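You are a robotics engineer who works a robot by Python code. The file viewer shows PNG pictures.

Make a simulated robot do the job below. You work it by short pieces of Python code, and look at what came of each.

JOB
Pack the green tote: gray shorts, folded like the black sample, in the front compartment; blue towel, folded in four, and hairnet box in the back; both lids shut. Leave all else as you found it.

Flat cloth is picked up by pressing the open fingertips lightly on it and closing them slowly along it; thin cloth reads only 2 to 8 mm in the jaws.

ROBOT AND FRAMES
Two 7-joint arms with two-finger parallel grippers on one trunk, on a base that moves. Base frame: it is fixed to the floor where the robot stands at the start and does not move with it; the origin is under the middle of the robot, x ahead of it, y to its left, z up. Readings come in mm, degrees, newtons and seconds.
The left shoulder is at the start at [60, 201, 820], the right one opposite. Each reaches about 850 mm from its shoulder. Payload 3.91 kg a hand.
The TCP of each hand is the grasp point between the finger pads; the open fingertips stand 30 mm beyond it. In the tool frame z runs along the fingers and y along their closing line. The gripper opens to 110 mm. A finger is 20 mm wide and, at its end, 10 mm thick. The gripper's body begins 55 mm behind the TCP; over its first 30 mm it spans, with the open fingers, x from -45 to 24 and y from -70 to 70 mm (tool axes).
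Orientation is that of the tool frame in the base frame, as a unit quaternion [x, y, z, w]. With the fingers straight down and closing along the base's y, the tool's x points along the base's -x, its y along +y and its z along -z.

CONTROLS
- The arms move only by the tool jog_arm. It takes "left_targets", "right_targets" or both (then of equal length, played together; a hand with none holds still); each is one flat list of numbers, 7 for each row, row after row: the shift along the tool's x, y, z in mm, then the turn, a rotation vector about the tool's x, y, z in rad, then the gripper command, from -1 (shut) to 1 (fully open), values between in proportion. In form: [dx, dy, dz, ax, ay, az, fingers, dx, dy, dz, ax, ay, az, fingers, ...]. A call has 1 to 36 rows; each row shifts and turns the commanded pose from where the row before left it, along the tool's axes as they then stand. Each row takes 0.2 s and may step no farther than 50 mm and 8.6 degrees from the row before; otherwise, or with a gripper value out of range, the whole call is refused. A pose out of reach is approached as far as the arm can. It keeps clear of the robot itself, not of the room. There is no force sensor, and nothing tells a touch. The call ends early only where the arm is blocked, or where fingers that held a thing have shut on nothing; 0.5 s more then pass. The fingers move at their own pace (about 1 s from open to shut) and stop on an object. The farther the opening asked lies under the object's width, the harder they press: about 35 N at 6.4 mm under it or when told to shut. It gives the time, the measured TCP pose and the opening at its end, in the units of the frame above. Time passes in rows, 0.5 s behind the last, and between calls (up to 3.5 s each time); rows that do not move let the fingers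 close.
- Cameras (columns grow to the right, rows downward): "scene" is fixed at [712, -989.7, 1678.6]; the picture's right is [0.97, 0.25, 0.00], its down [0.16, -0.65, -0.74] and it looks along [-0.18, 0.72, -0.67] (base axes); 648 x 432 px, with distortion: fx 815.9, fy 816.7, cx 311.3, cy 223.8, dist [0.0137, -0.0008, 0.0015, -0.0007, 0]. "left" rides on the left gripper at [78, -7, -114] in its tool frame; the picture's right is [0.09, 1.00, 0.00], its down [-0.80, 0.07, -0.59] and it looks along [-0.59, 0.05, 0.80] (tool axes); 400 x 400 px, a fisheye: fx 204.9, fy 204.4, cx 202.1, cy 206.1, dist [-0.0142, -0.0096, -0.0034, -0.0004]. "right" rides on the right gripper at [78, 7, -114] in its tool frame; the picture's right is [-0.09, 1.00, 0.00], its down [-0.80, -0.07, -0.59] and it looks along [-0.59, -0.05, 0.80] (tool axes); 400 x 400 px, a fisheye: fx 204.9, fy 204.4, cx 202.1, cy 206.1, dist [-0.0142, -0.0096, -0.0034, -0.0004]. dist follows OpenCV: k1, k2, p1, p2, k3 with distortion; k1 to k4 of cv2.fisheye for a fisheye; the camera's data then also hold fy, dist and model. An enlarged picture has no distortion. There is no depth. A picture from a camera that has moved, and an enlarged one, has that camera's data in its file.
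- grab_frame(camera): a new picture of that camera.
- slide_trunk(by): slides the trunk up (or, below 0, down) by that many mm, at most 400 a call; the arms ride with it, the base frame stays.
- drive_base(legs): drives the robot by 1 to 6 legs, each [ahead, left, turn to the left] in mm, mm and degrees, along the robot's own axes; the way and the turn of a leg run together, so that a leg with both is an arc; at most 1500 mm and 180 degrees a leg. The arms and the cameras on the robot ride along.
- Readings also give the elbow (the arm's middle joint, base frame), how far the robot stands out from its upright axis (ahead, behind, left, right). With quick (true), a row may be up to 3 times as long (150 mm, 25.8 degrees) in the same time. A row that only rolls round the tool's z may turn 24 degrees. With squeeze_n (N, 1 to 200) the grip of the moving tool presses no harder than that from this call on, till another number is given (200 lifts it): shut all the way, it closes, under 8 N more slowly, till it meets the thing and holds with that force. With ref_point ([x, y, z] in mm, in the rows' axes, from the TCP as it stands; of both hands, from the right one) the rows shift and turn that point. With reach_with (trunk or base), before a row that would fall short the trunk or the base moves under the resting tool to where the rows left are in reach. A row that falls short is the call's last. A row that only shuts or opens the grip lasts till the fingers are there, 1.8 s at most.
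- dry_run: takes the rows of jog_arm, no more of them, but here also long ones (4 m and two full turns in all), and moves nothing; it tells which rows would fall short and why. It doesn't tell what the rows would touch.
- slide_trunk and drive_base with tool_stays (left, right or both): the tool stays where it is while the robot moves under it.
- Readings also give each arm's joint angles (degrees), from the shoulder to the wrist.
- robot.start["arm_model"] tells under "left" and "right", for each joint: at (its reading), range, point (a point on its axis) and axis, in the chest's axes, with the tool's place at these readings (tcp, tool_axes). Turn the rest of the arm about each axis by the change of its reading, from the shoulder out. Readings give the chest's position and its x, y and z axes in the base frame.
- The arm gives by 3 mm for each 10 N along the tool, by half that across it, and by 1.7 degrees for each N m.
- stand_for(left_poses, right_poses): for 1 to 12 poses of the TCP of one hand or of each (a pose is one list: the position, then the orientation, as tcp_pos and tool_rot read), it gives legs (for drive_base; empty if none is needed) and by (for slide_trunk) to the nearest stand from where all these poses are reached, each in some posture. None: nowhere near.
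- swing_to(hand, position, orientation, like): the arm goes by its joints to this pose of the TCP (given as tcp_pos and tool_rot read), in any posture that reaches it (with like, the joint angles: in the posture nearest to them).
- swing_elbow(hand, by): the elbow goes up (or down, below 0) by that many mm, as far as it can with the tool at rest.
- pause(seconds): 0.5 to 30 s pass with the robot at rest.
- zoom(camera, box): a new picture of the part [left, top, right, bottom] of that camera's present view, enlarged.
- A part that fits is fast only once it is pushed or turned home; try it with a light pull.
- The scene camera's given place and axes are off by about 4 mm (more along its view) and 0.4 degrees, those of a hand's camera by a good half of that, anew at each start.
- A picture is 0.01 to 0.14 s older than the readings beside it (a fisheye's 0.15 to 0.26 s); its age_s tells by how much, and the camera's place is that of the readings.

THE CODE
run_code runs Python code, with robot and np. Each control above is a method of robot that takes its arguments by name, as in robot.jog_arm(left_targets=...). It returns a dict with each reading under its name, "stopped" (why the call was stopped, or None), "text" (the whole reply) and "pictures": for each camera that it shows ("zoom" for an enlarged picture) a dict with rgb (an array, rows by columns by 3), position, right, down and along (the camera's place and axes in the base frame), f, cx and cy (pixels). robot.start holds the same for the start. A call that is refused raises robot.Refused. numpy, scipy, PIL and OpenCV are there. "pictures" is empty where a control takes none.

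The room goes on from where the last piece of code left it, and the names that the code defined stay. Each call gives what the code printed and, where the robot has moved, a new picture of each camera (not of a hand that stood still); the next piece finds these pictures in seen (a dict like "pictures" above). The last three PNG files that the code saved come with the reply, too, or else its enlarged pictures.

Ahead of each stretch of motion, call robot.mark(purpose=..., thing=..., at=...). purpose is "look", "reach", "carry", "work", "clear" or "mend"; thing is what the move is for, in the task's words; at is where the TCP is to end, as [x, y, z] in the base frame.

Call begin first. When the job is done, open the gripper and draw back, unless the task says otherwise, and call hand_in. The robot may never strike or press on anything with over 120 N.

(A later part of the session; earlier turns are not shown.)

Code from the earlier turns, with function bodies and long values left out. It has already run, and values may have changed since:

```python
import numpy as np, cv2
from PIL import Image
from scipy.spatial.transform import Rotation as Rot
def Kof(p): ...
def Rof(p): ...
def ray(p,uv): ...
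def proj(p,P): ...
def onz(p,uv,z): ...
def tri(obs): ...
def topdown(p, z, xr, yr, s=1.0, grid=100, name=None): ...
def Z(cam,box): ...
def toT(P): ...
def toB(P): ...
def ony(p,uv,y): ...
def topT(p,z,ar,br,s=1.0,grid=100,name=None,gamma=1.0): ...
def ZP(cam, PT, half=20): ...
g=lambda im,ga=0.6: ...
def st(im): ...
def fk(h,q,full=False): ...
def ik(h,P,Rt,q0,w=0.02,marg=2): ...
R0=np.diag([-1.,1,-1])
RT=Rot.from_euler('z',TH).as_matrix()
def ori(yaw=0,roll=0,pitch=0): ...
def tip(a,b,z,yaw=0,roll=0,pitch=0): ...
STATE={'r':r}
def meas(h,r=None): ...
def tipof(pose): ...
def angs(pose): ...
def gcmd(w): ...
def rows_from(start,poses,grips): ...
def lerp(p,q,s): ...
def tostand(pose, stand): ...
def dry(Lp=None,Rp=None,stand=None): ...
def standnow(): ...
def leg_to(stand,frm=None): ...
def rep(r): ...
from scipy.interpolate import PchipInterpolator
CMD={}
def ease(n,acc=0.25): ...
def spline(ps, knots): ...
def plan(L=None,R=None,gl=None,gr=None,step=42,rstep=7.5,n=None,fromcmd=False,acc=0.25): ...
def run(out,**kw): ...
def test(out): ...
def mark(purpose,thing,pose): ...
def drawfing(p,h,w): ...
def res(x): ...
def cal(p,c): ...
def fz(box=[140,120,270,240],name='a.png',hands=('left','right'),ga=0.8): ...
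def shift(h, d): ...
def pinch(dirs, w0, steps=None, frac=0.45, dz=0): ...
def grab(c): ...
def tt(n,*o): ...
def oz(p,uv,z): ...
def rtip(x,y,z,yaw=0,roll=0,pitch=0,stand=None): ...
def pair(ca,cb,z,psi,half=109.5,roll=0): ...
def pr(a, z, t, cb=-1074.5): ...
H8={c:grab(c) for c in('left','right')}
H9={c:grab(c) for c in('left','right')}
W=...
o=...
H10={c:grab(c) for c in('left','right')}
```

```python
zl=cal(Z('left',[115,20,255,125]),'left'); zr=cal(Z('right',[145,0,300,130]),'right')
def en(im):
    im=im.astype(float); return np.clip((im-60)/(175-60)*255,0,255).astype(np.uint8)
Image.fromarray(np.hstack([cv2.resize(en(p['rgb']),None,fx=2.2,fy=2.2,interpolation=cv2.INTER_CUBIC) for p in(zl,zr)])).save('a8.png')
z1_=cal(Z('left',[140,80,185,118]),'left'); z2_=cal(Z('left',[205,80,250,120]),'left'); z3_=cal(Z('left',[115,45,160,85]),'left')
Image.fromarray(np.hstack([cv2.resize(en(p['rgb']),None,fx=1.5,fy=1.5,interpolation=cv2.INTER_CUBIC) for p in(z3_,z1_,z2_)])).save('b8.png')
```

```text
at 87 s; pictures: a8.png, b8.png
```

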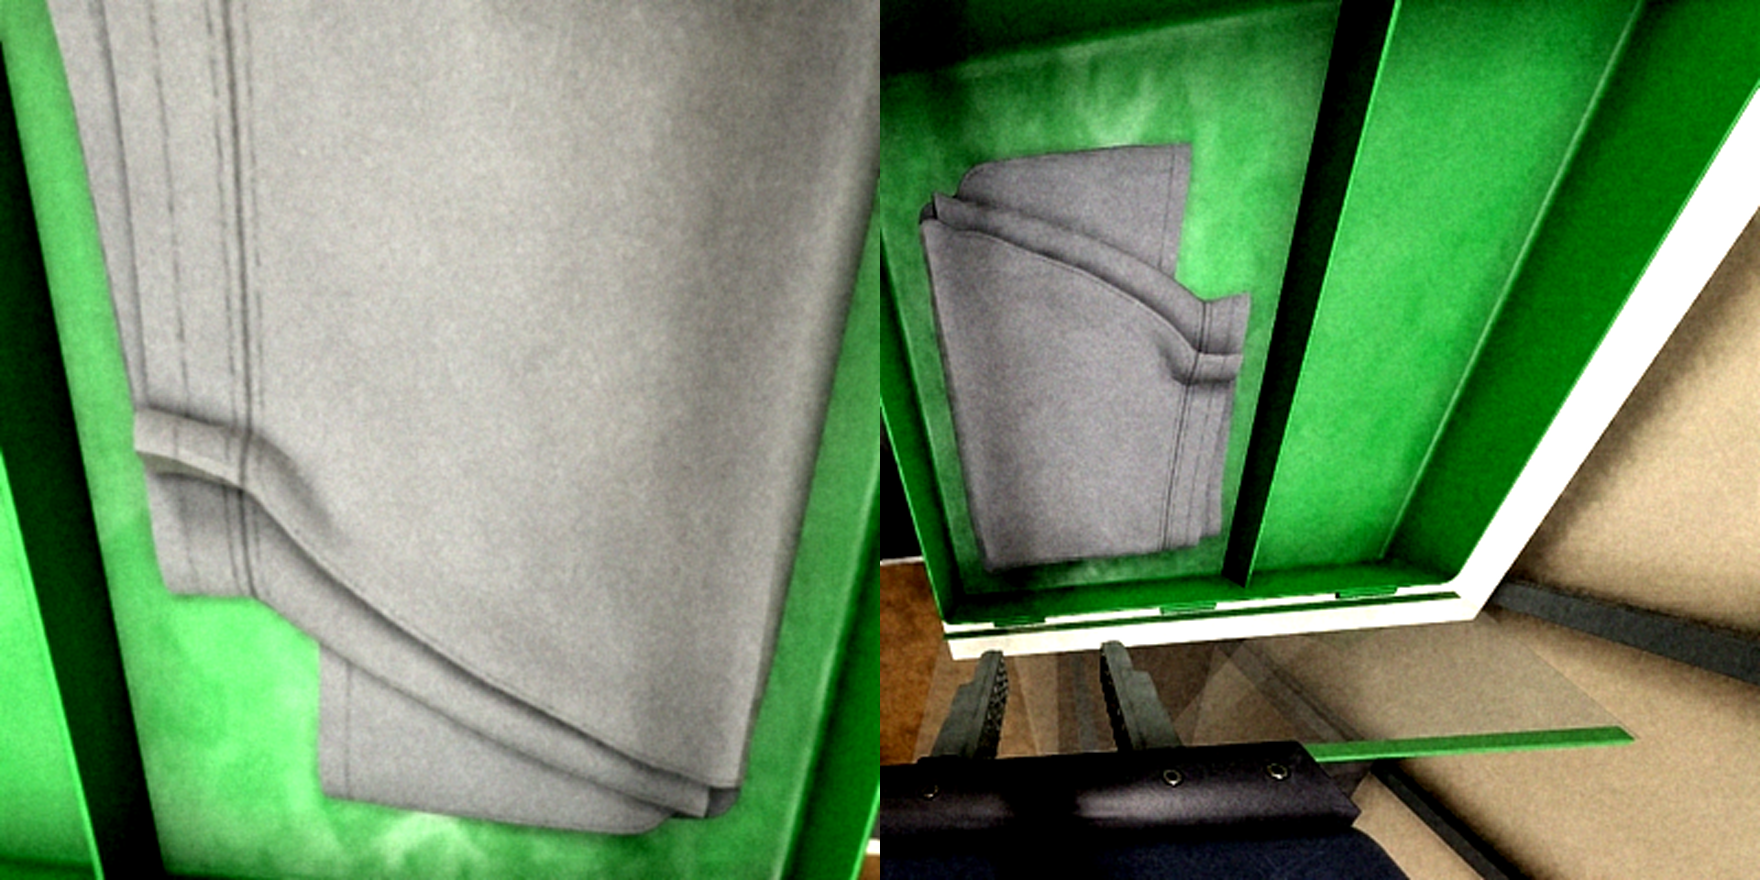

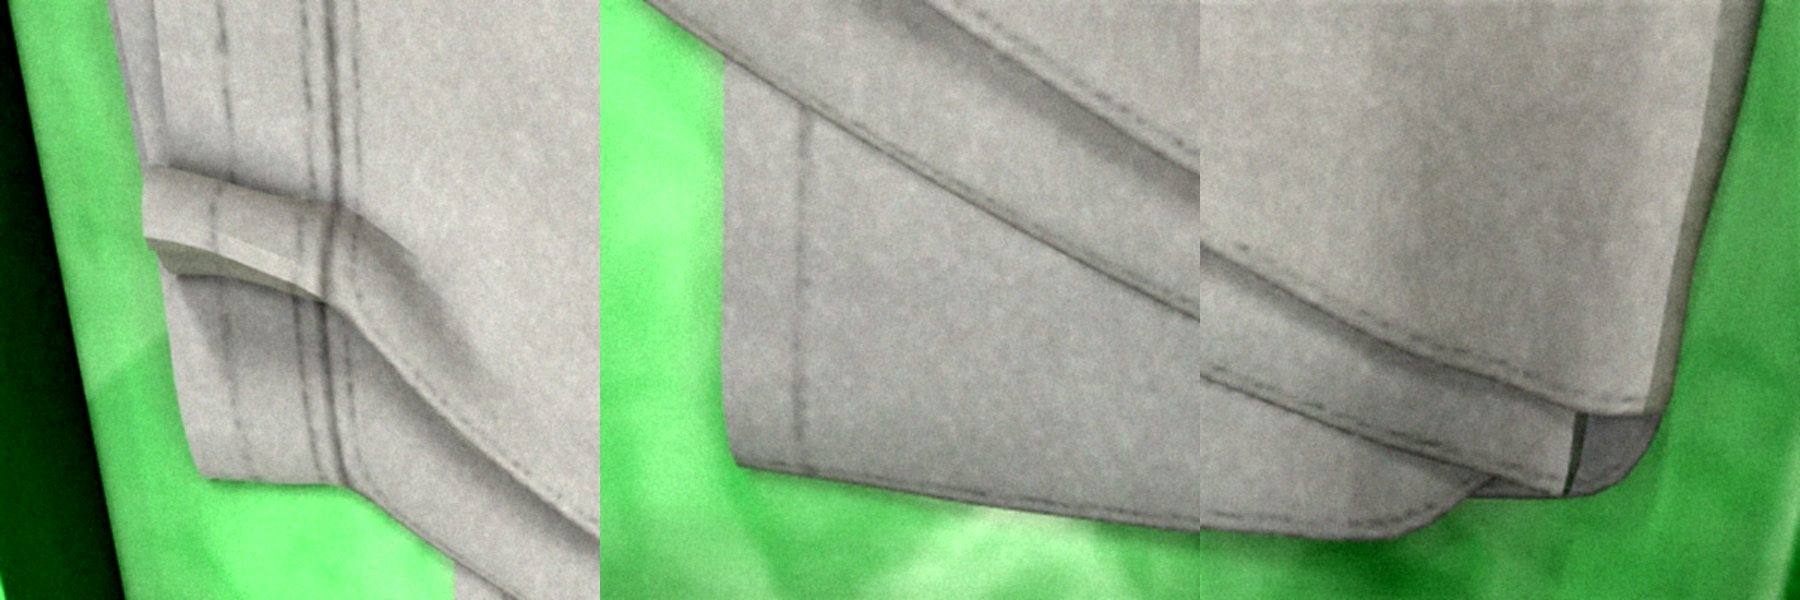

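```python
def pick(p,z,ab): return (p,proj(p,toB([*ab,z]))[0])
ims=[topT(p,808,(690,790),(-1000,-890),5,grid=10) for p in(H9['left'],z1_,zr)]
Image.fromarray(np.hstack(ims)).save('c9.png')
```

```text
at 87 s; pictures: c9.png
```

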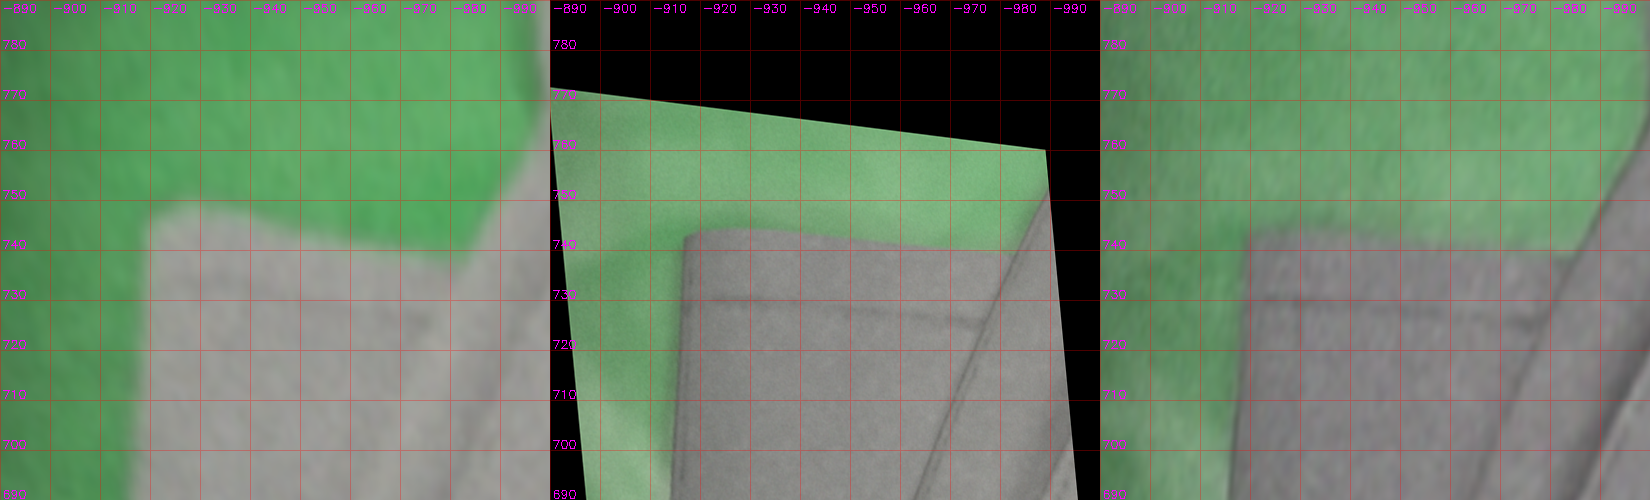

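```python
mark('reach','blue towel',tip(621,-425,800,90))
r=robot.drive_base(legs=[leg_to((205,-555,0))]); rep(r)
H11={c:grab(c) for c in('left','right')}
Image.fromarray(np.hstack([topT(H11[c],800,(430,850),(-860,-340),1.7,grid=50) for c in('left','right')])).save('d10.png')
```

```text
t 90.3 stopped None stand (np.float64(205.9), np.float64(-551.0), np.float64(0.5)) chest z 1119.7
left tip [ 606.7 -417.8 1130.2] ang [90.6 -0.1  0.1] w 43.5 q [-53.5, 17.5, -36.5, 98.0, -9.2, 74.1, 110.6] elb [ 322. -315. 1451.]
right tip [ 608.5 -677.2 1130.4] ang [-89.4   0.   -0. ] w 44.1 q [-44.7, 15.7, -25.2, 98.2, -12.7, 74.8, 114.1] elb [ 332. -802. 1448.]
at 90 s; pictures: scene, right, left, d10.png
```

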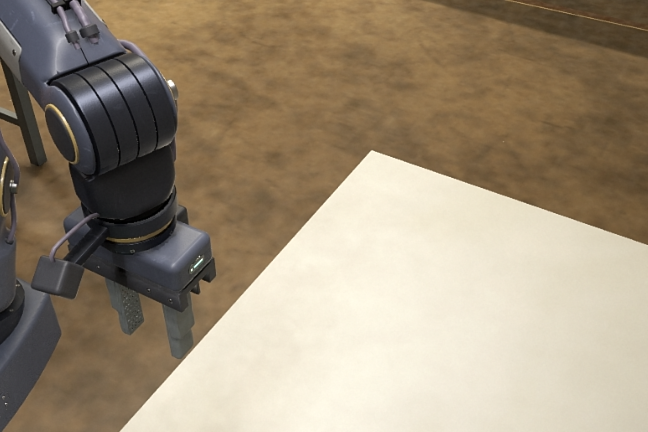

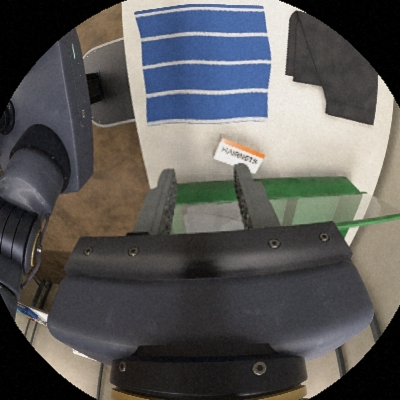

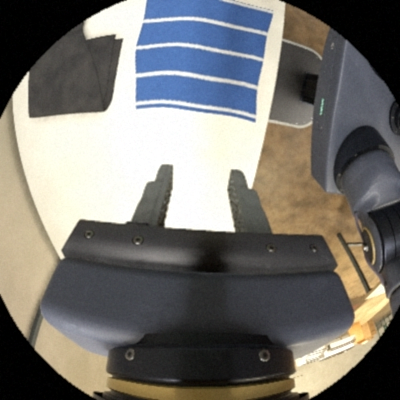

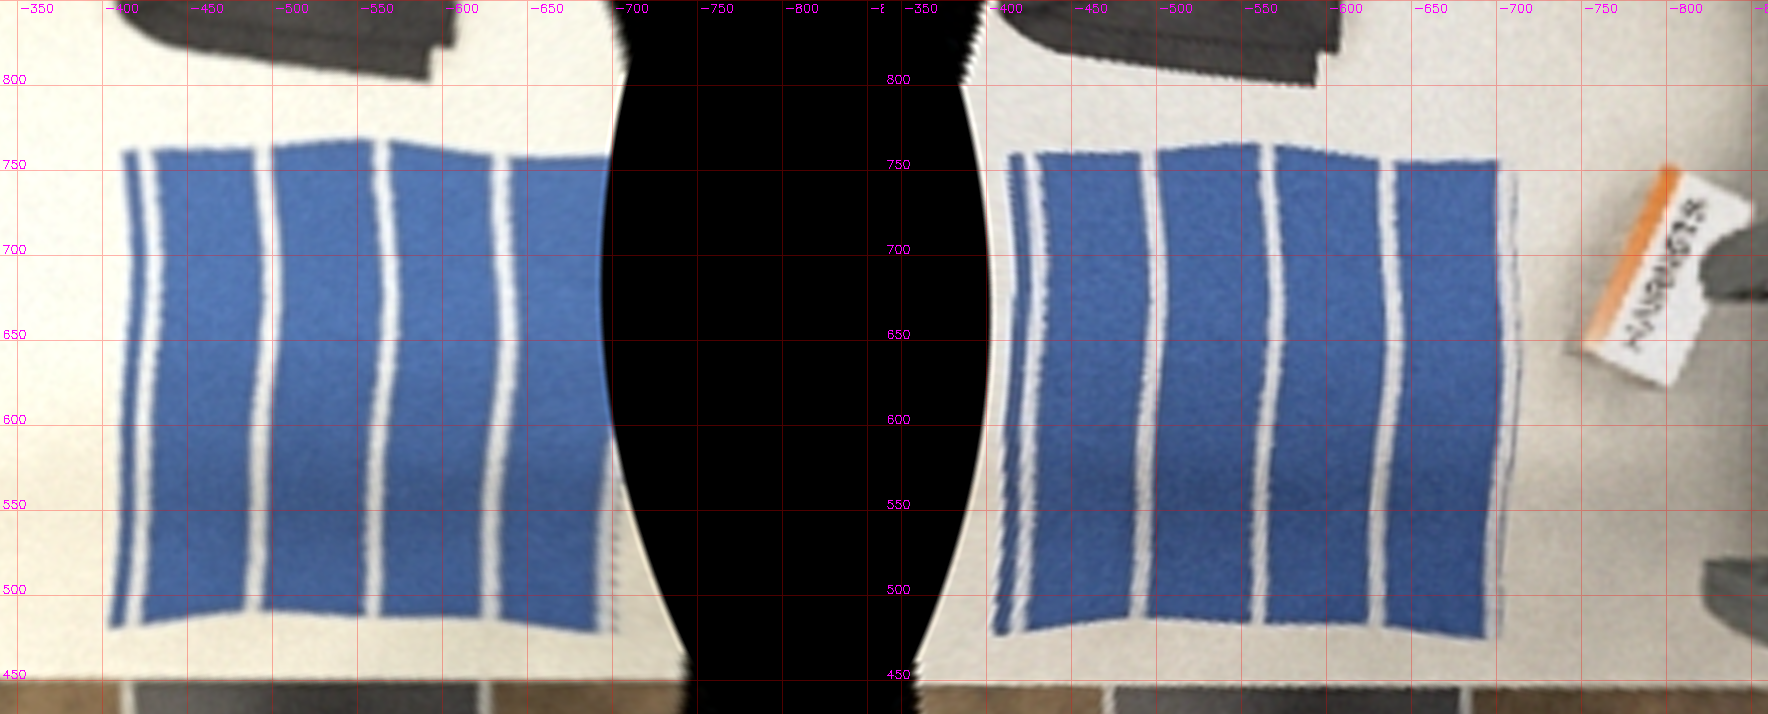

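```python
Lg=tip(621,-436,798.5,90); Rg=tip(618,-690,798.5,-90)
o=plan([tip(621,-436,825,90),Lg],[tip(618,-690,825,-90),Rg],step=40,acc=0.35); test(o)
mark('reach','blue towel',Lg); r=run(o)
ps=fz([60,90,340,250],'a11.png',ga=0.8)
```

```text
dry 10 every row is in reach
rows 10
t 92.6 stopped None stand (np.float64(205.9), np.float64(-551.0), np.float64(0.5)) chest z 1120.3
left tip [ 621.2 -435.3  801.4] ang [90.  -0.1  0.3] w 43.5 q [-29.1, 59.3, -24.6, 109.2, 4.0, 19.4, 100.5] elb [ 517. -420. 1331.]
right tip [ 618.3 -690.   802. ] ang [-89.8   0.    0.2] w 43.9 q [-22.3, 55.9, -22.1, 111.8, -6.0, 17.6, 105.3] elb [ 526. -714. 1335.]
left meas-cmd [0.2 0.7 2.9]
right meas-cmd [0.3 0.  3.5]
at 93 s; pictures: scene, right, left, a11.png
```

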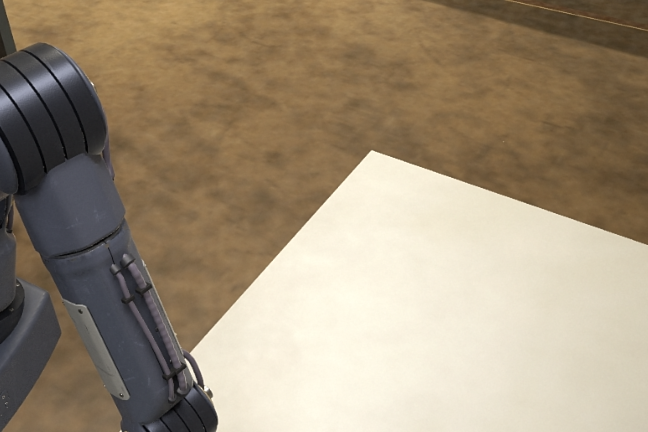

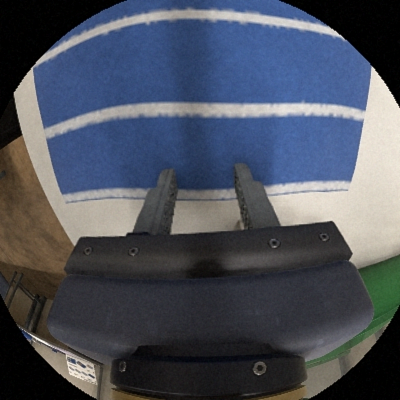

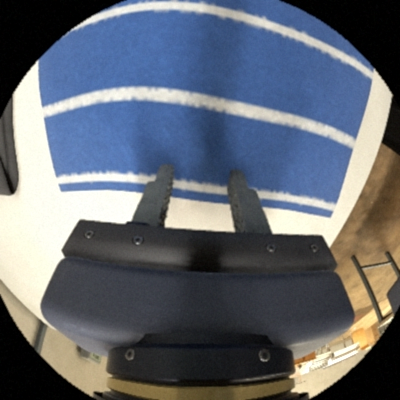

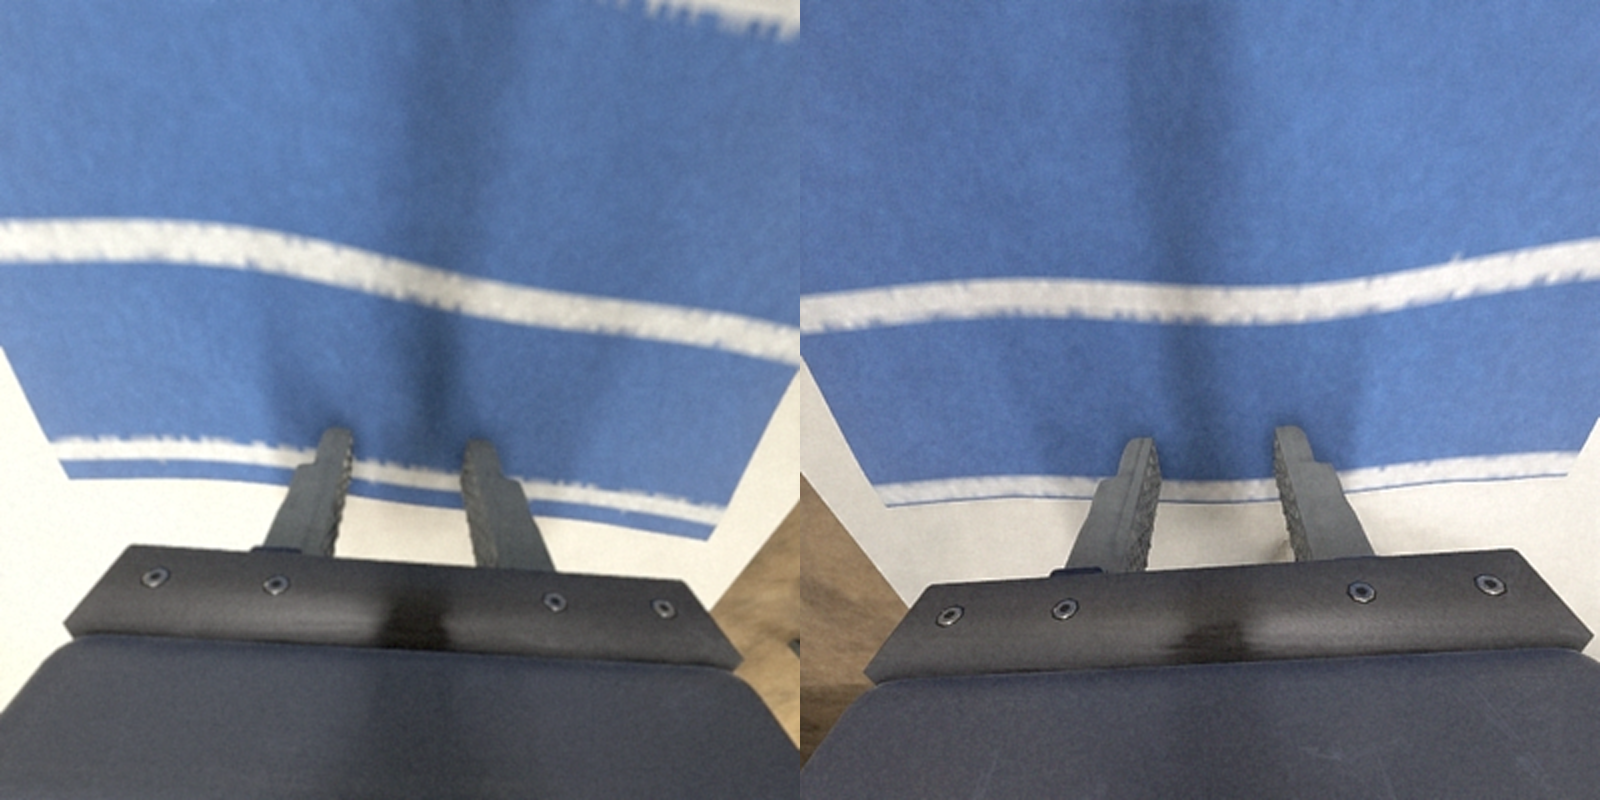

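```python
mark('work','blue towel',tip(620,-436,965,90))
def close(ws,dz={'left':0.5,'right':1.0}):
    return {h:(rows_from(CMD[h],[shift(h,[0,0,d])]*len(ws),[gcmd(w) for w in ws]),0,[shift(h,[0,0,d])]*len(ws)) for h,d in dz.items()}
r=run(close([39,34,29,24,19,14,0,0]))
ps=fz([110,90,300,250],'a12.png',ga=0.8)
if min(r['left_gripper_width'],r['right_gripper_width'])>1.0:
    o=plan([tip(621,-437,965,90)],[tip(618,-689,965,-90)],step=22,fromcmd=True); r=run(o)
    ps=fz([110,30,300,230],'b12.png',ga=0.8)
```

```text
rows 8
t 99.5 stopped None stand (np.float64(205.9), np.float64(-551.0), np.float64(0.5)) chest z 1119.8
left tip [ 621.6 -435.7  801.5] ang [90.  -0.3  0.2] w 3.6 q [-29.2, 59.1, -24.6, 109.3, 3.9, 19.1, 100.4] elb [ 516. -419. 1331.]
right tip [ 618.7 -689.5  802. ] ang [-90.   -0.    0.4] w 4.4 q [-22.8, 56.0, -22.3, 111.7, -5.8, 17.8, 105.7] elb [ 525. -711. 1335.]
left meas-cmd [0.6 0.3 2.5]
right meas-cmd [0.7 0.5 2.5]
rows 9
t 101.9 stopped None stand (np.float64(205.9), np.float64(-551.0), np.float64(0.5)) chest z 1119.7
left tip [ 621.  -436.5  965.1] ang [90.   0.3 -0. ] w 2.5 q [-43.2, 36.1, -33.2, 109.2, -0.8, 44.8, 104.3] elb [ 408. -382. 1423.]
right tip [ 618.  -688.9  965.4] ang [-90.1  -0.1   0.3] w 2.3 q [-34.0, 30.9, -25.7, 112.0, -10.4, 44.1, 109.6] elb [ 411. -758. 1426.]
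left meas-cmd [0.  0.5 0.1]
right meas-cmd [-0.   0.1  0.4]
at 102 s; pictures: scene, right, left, a12.png, b12.png
```

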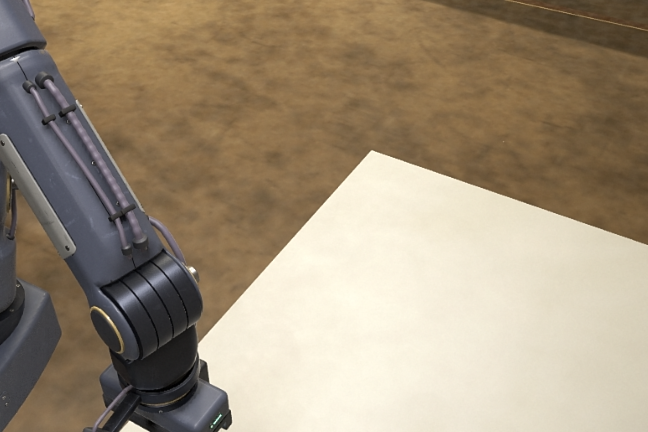

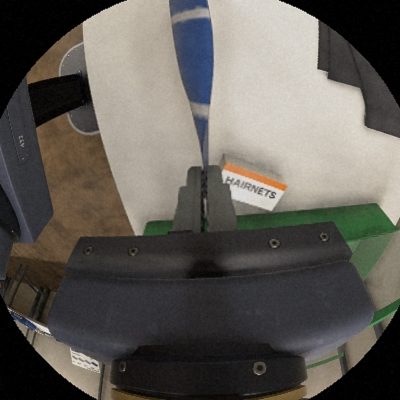

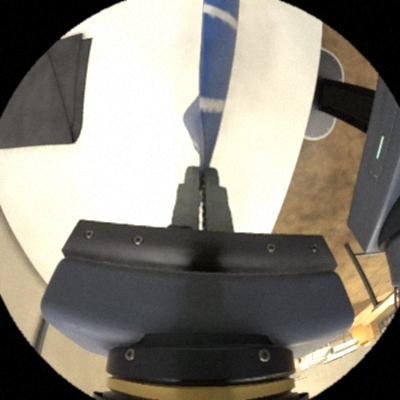

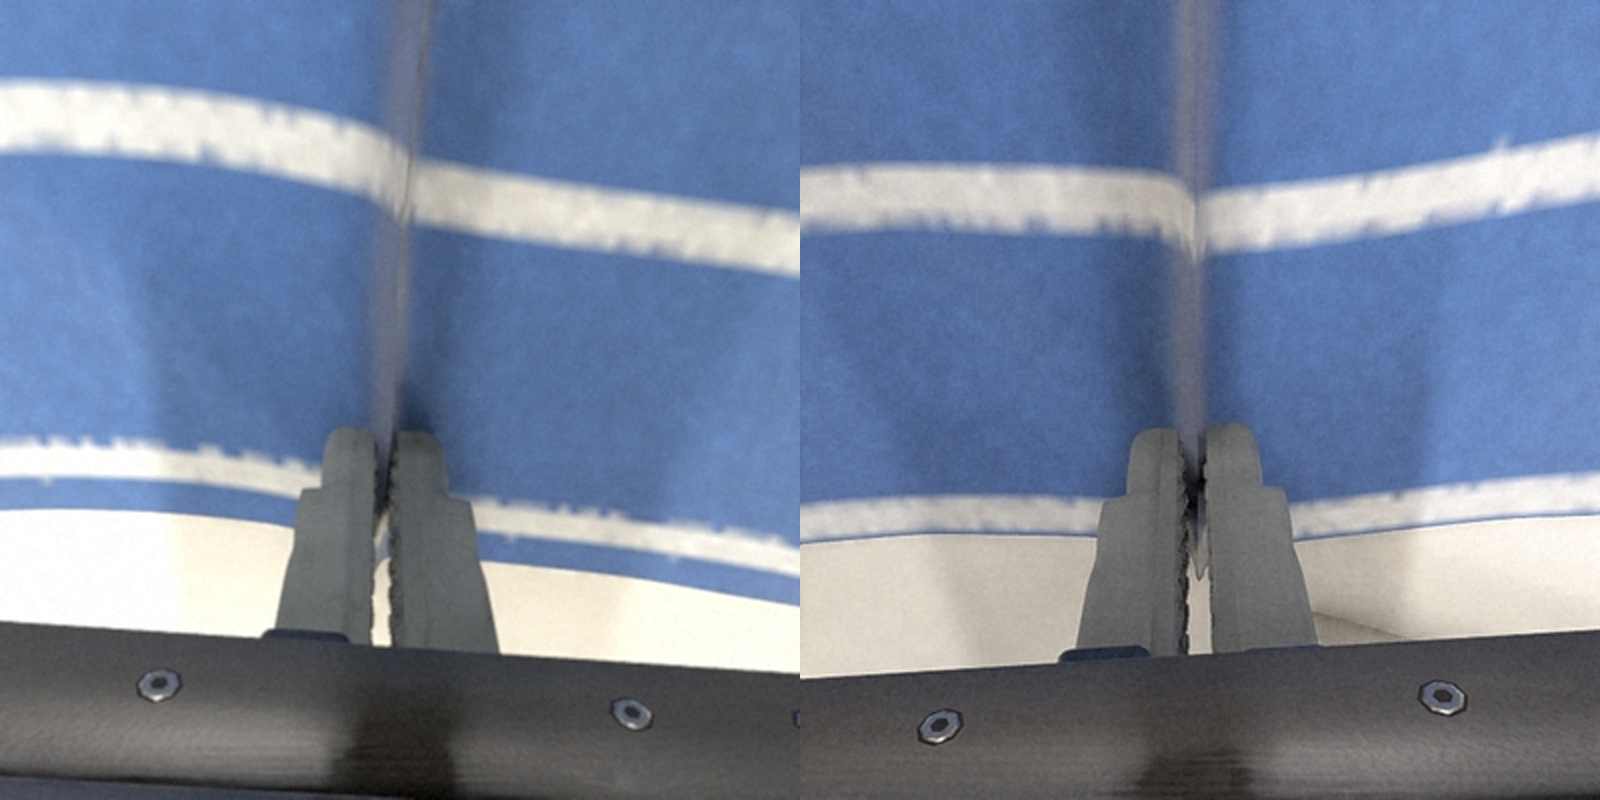

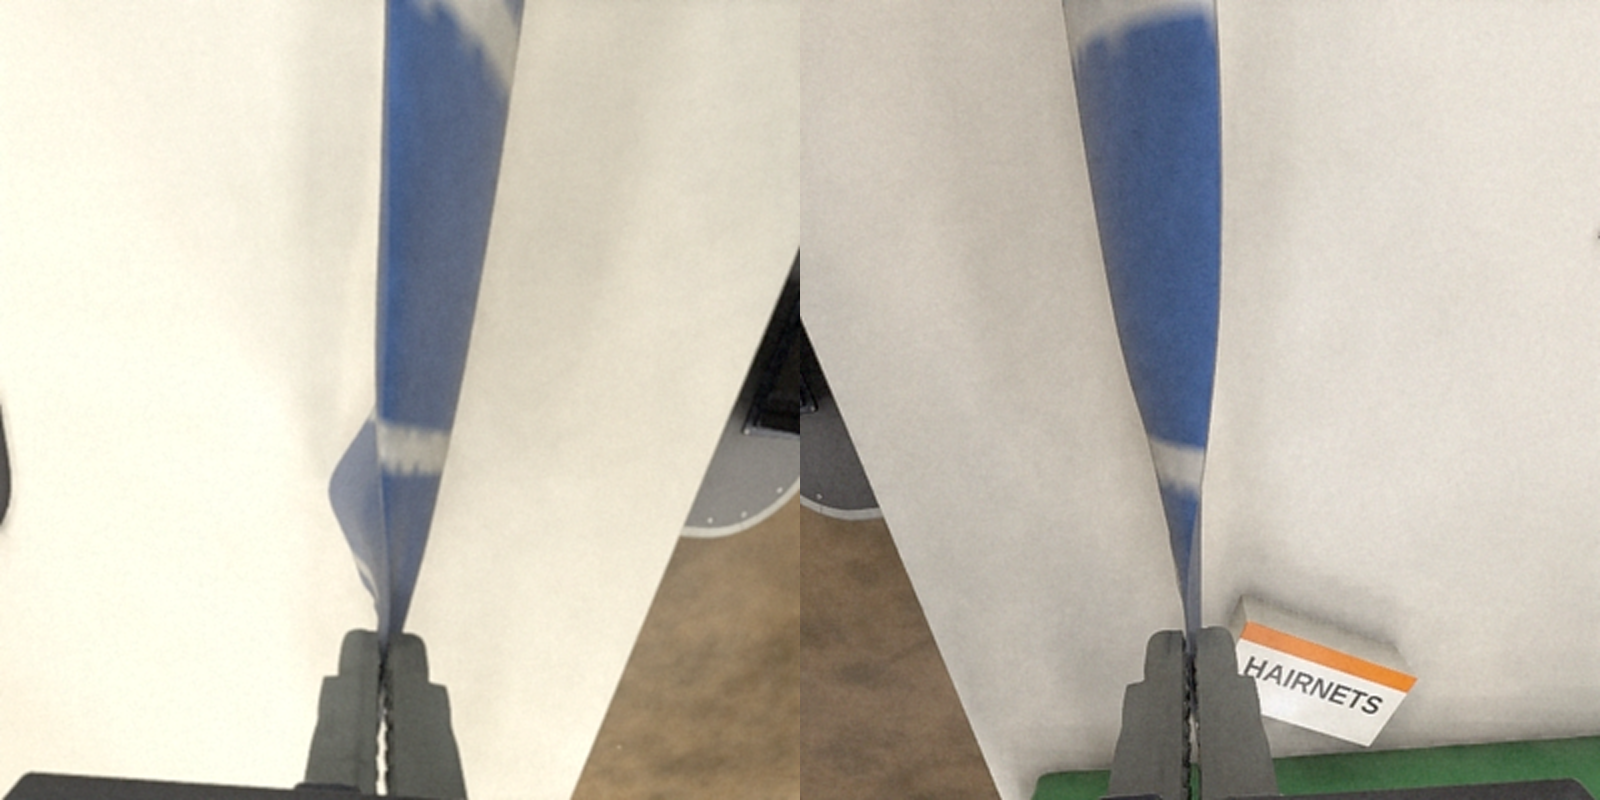

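```python
def pr2(c,z,psi,half,t=0,yl=90,yr=-90,tl=0,tr=0):
    # pair of hands about centre c; psi: turn of the pair; t: lean toward the pair's rear; tl,tr: outward leans
    Rp=RT@Rot.from_euler('z',psi,degrees=True).as_matrix(); out=[]
    for sgn,yw,to in((1,yl,tl),(-1,yr,tr)):
        Rm=Rp@Rot.from_euler('y',-t,degrees=True).as_matrix()@Rot.from_euler('x',-sgn*to,degrees=True).as_matrix()@Rot.from_euler('z',yw,degrees=True).as_matrix()@R0
        T_=toB([c[0],c[1],z])+Rp@np.array([0,sgn*half,0]); out.append((T_-30*Rm[:,2],Rm))
    return tuple(out)
u=np.array([.7071,-.7071]); C=np.array([635,-430.]); F=C-46*u; hf=125.5
W=[pr2((650,-530),965,-22,hf,5),pr2(F+150*u,945,-45,hf,12),pr2(F+112*u,912,-45,hf,18),pr2(F+52*u,864,-45,hf,24),pr2(F,819,-45,hf,25)]
o=plan([w[0] for w in W],[w[1] for w in W],step=20,rstep=6,fromcmd=True); test(o)
print([round(np.linalg.norm(tipof(a)-tipof(b))) for a,b in zip(o['left'][2],o['right'][2])])
G2=pr2(C,802,45,52,0,-90,-90,14,14); G2h=pr2(C,880,45,75,0,-90,-90,14,14); G1h=pr2(F,890,-45,hf,10)
print(dry([W[1][0],W[-1][0],G1h[0],G2h[0],G2[0]],[W[1][1],W[-1][1],G1h[1],G2h[1],G2[1]]))
```

```text
dry 27 right hand would fall short: row 24, 25, 26 (row 24: the arm would meet the robot's body; short by 6.0 mm and 0.0 degrees; another posture of the arm reaches the last pose; with reach_with the robot looks for a place from which the rows are in reach)
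[251, 250, 249, 248, 247, 248, 251, 254, 255, 256, 255, 254, 250, 249, 250, 251, 251, 251, 251, 251, 251, 251, 251, 251, 251, 251, 251]
right hand would fall short: row 2 (row 2: the arm would meet the robot's body; short by 18.0 mm and 1.0 degrees; another posture of the arm reaches the last pose; with reach_with the robot looks for a place from which the rows are in reach)
at 103 s; pictures: scene
```

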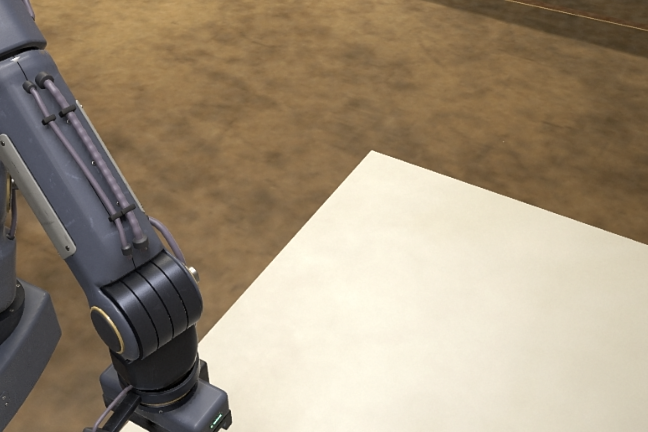

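```python
def pairpath(K,n=30):
    # K rows: ca,cb,z,psi,half,t,yl,yr,tl,tr -> dense waypoints
    K=np.array(K,float); d=np.r_[0,np.cumsum(np.linalg.norm(np.diff(K[:,:3],axis=0),axis=1)+2*np.abs(np.diff(K[:,3]))+np.abs(np.diff(K[:,6]))+1)]
    f=PchipInterpolator(d,K); out=[pr2(k[:2],*k[2:]) for k in f(np.linspace(0,d[-1],n+1)[1:])]
    return [w[0] for w in out],[w[1] for w in out]
for psi,C,tf in[(-38,(655,-400),20),(-38,(675,-370),22),(-45,(690,-340),22)]:
    u=np.array([np.cos(np.radians(psi)),np.sin(np.radians(psi))]); C=np.array(C,float); F=C-46*u
    K=[[619.5,-563,965,-0.7,126,0,90,-90,0,0],[*(F+150*u),945,psi,hf,10,90,-90,0,0],[*(F+112*u),912,psi,hf,16,90,-90,0,0],[*(F+52*u),864,psi,hf,tf,90,-90,0,0],[*F,819,psi,hf,tf,90,-90,0,0]]
    Lp,Rp=pairpath(K); o=plan(Lp,Rp,step=20,rstep=6,fromcmd=True); print(psi,C,'far corner at touchdown',(C+95*u+150*np.array([-u[1],u[0]])).round()); test(o)
    G2=pr2(C,802,psi+90,52,0,-90,-90,14,14); G2h=pr2(C,880,psi+90,75,0,-90,-90,14,14); G1h=pr2(F,890,psi,hf,10)
    print(dry([Lp[12],Lp[-1],G1h[0],G2h[0],G2[0]],[Rp[12],Rp[-1],G1h[1],G2h[1],G2[1]]))
```

```text
-38 [ 655. -400.] far corner at touchdown [ 822. -340.]
dry 24 every row is in reach
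every row is in reach
-38 [ 675. -370.] far corner at touchdown [ 842. -310.]
dry 26 every row is in reach
every row is in reach
-45 [ 690. -340.] far corner at touchdown [ 863. -301.]
dry 27 right hand would fall short: row 24, 25, 26, 27 (row 24: the arm would meet the other arm; short by 4.0 mm and 0.0 degrees; another posture of the arm reaches the last pose; with reach_with the robot looks for a place from which the rows are in reach)
right hand would fall short: row 2 (row 2: the arm would meet the other arm; short by 24.0 mm and 2.0 degrees; another posture of the arm reaches the last pose; with reach_with the robot looks for a place from which the rows are in reach)
at 103 s; pictures: scene
```

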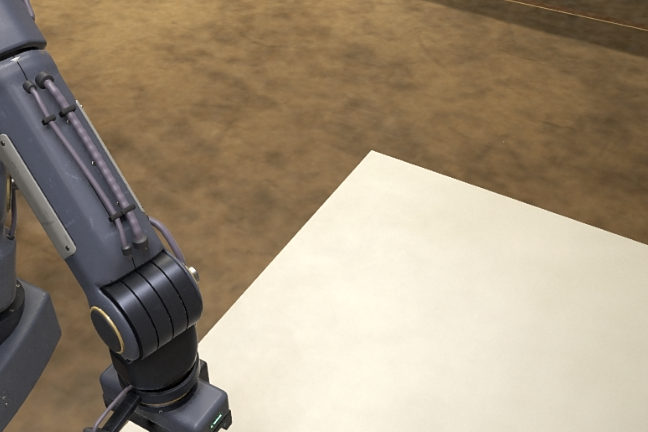

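```python
psi,C,tf=-38,np.array([655,-400.]),22
u=np.array([np.cos(np.radians(psi)),np.sin(np.radians(psi))]); F=C-46*u
K=[[619.5,-563,965,-0.7,126,0,90,-90,0,0],[*(F+150*u),945,psi,hf,10,90,-90,0,0],[*(F+112*u),912,psi,hf,16,90,-90,0,0],[*(F+52*u),864,psi,hf,tf,90,-90,0,0],[*F,822,psi,hf,tf,90,-90,0,0]]
Lp,Rp=pairpath(K); o=plan(Lp,Rp,step=20,rstep=6,fromcmd=True); test(o)
mark('work','blue towel',Lp[-1]); r=run(o)
H12={c:grab(c) for c in('left','right')}
Image.fromarray(np.hstack([topT(H12[c],803,(450,880),(-640,-180),1.8,grid=50) for c in('left','right')])).save('d13.png')
```

```text
dry 24 every row is in reach
rows 24
t 108.5 stopped None stand (np.float64(205.9), np.float64(-551.0), np.float64(0.5)) chest z 1119.9
left tip [ 696.3 -271.8  821.2] ang [ 52.2 -21.8  -0.1] w 2.3 q [21.8, 44.9, 0.3, 105.3, 2.7, 11.9, 24.2] elb [ 481. -181. 1315.]
right tip [ 541.9 -470.5  822. ] ang [-1.282e+02  2.210e+01  1.000e-01] w 2.5 q [-93.1, 86.6, -47.5, 104.3, 43.0, 33.7, 156.3] elb [ 245. -443. 1255.]
left meas-cmd [ 0.3  1.  -0.8]
right meas-cmd [0.4 0.  0. ]
at 109 s; pictures: scene, right, left, d13.png
```

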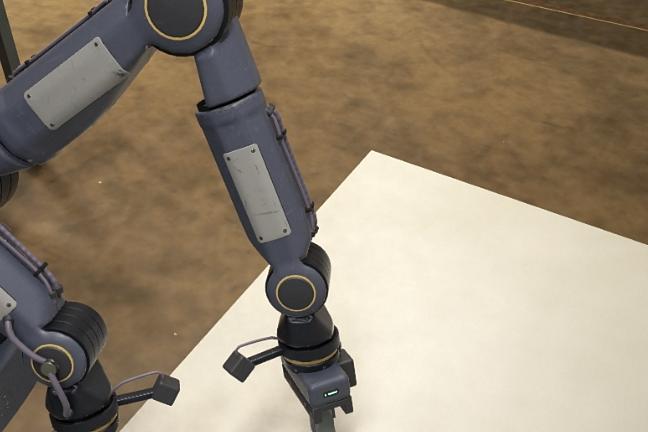

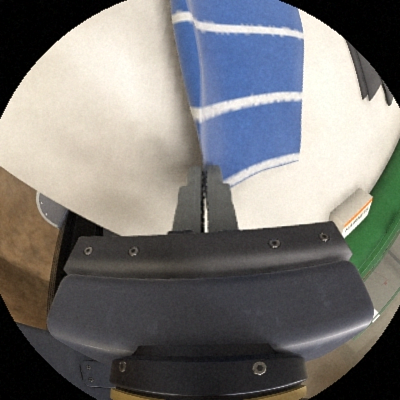

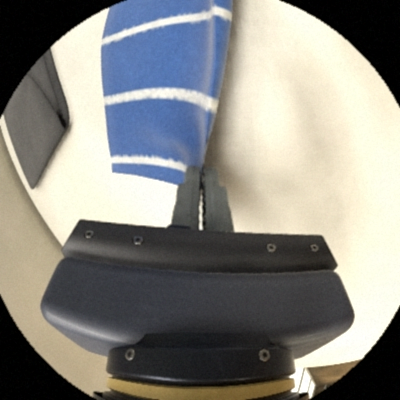

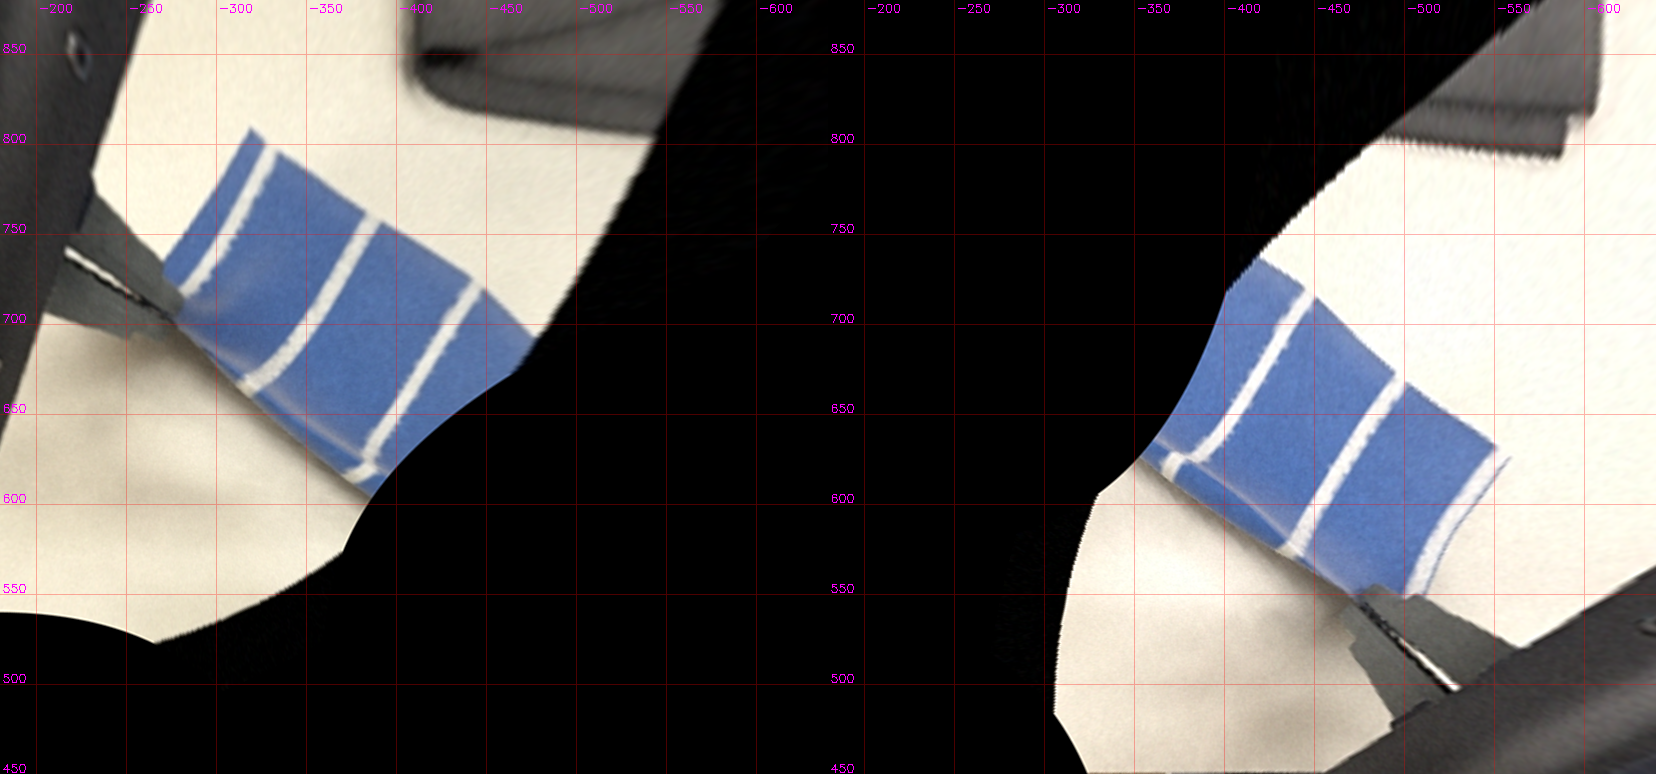

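```python
G2h=pr2(C,875,psi+90,60,0,-90,-90,14,14)
mid=pr2(C-25*u,915,psi+45,100,0,0,-90,6,6)
W=[pr2(F-3*u,827,psi,hf,22),pr2(F-18*u,850,psi,hf,16),pr2(F-10*u,895,psi+10,hf-3,6,70,-90,2,2),mid,G2h]
o=plan([w[0] for w in W],[w[1] for w in W],gl=lambda s:min(44,16+s*170),gr=lambda s:min(44,16+s*170),step=26,fromcmd=True,acc=0.4); test(o)
print([angs(p).round().tolist() for p in o['left'][2][::3]],[angs(p).round().tolist() for p in o['right'][2][::3]])
```

```text
dry 20 every row is in reach
[[52.0, -22.0, 0.0], [51.0, -14.0, 0.0], [37.0, -6.0, 0.0], [15.0, -6.0, -1.0], [-8.0, -5.0, 4.0], [-26.0, -3.0, 9.0], [-36.0, -0.0, 13.0]] [[-128.0, 22.0, -0.0], [-127.0, 14.0, -0.0], [-114.0, 5.0, -3.0], [-91.0, 1.0, -5.0], [-68.0, -1.0, -9.0], [-50.0, -1.0, -12.0], [-40.0, -0.0, -14.0]]
at 109 s; pictures: scene
```

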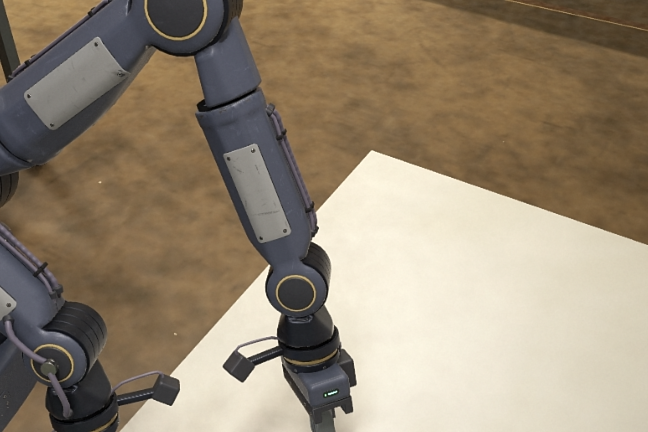

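```python
mark('reach','blue towel',G2h[0]); r=run(o)
H13={c:grab(c) for c in('left','right','scene')}
Image.fromarray(np.hstack([topT(H13[c],803,(450,880),(-640,-180),1.8,grid=50) for c in('left','right')])).save('d14.png')
```

```text
rows 20
t 113.1 stopped None stand (np.float64(205.9), np.float64(-551.0), np.float64(0.5)) chest z 1119.8
left tip [ 608.3 -362.4  874.4] ang [-37.9  -0.1  14. ] w 44.1 q [-1.5, 33.9, -6.7, 125.1, -34.8, 11.4, -10.7] elb [ 449. -255. 1385.]
right tip [ 703.1 -437.3  875.3] ang [-38.   -0.2 -13.8] w 43.7 q [-37.6, 72.8, -19.9, 63.0, 16.3, 61.8, 59.8] elb [ 521. -598. 1281.]
left meas-cmd [ 0.6  0.6 -0.6]
right meas-cmd [ 0.8 -0.4  0.3]
at 113 s; pictures: scene, right, left, d14.png
```

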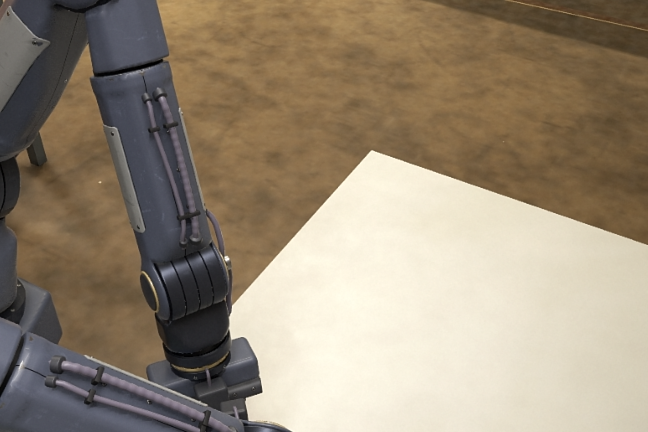

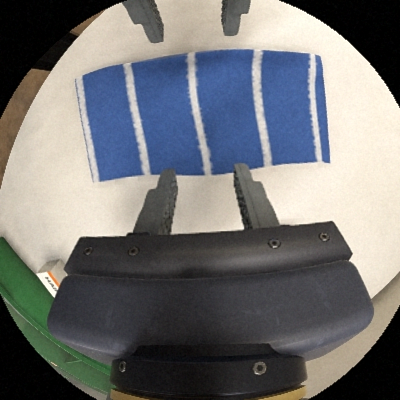

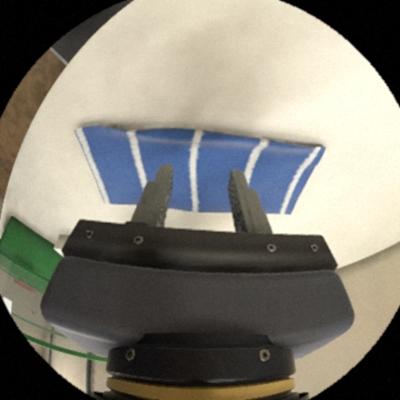

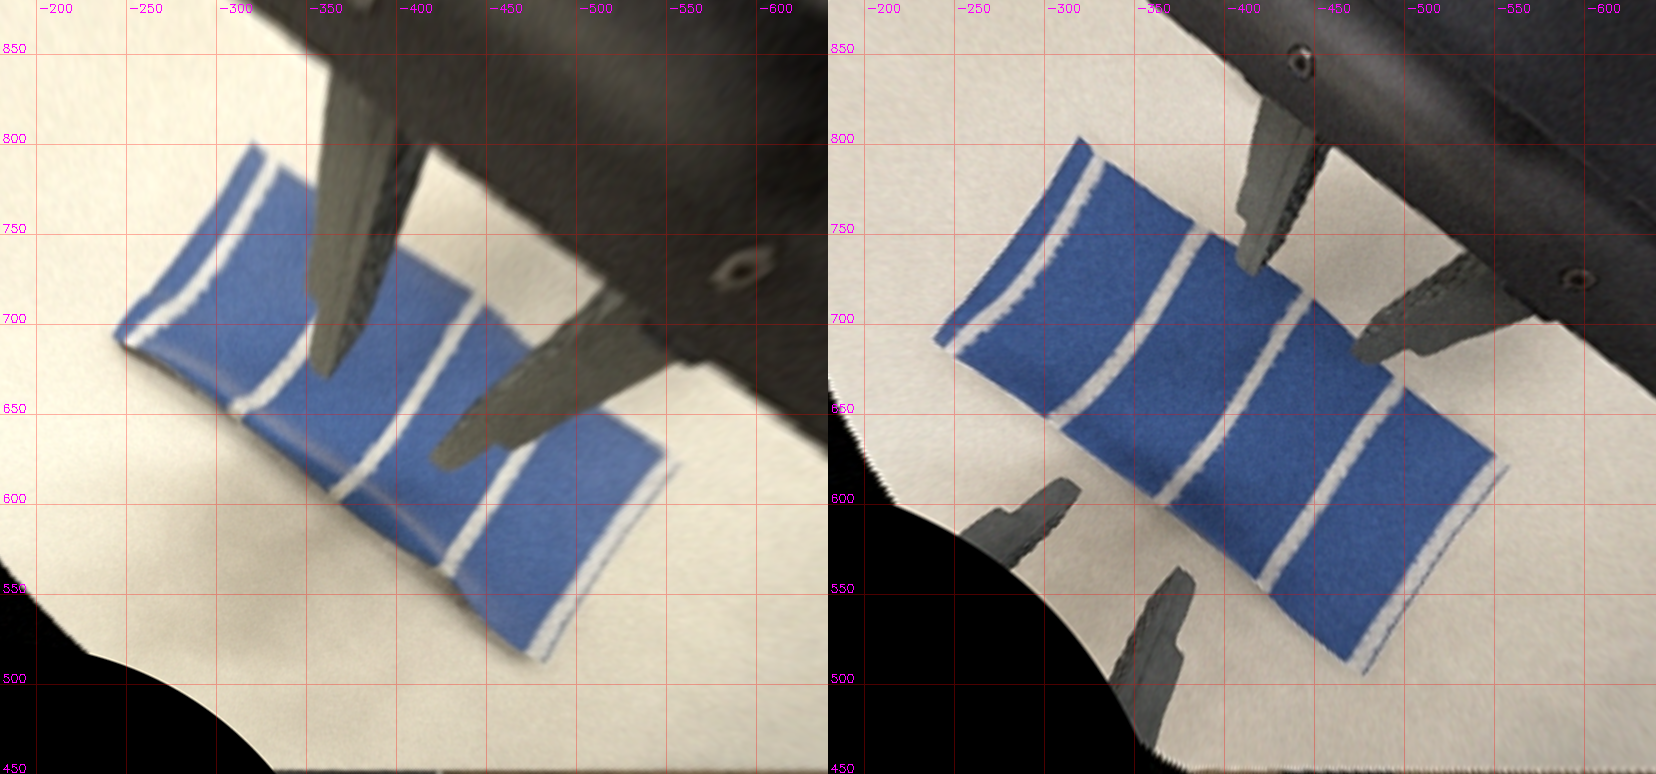

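```python
C2=np.array([658.5,-401.5]); ps2=54
G2=pr2(C2,802,ps2,51,0,-90,-90,14,14); G2a=pr2(C2,825,ps2,52,0,-90,-90,14,14)
o=plan([G2a[0],G2[0]],[G2a[1],G2[1]],gl=52,gr=52,step=18,fromcmd=True,acc=0.4); test(o)
mark('reach','blue towel',G2[0]); r=run(o)
ps=fz([40,70,360,250],'a15.png',ga=0.8)
```

```text
dry 6 every row is in reach
rows 6
t 114.5 stopped None stand (np.float64(205.9), np.float64(-551.0), np.float64(0.5)) chest z 1120.3
left tip [ 617.7 -371.6  804.4] ang [-36.2   0.2  14.4] w 52.1 q [-6.9, 49.3, -15.9, 121.4, -34.6, -2.3, -6.7] elb [ 516. -299. 1338.]
right tip [ 700.8 -431.8  805. ] ang [-36.2  -0.1 -13.7] w 51.7 q [-35.2, 81.2, -18.4, 59.9, 16.4, 56.4, 57.5] elb [ 538. -586. 1235.]
left meas-cmd [ 0.5 -0.1  2.4]
right meas-cmd [ 1.  -0.3  3. ]
at 115 s; pictures: scene, right, left, a15.png
```

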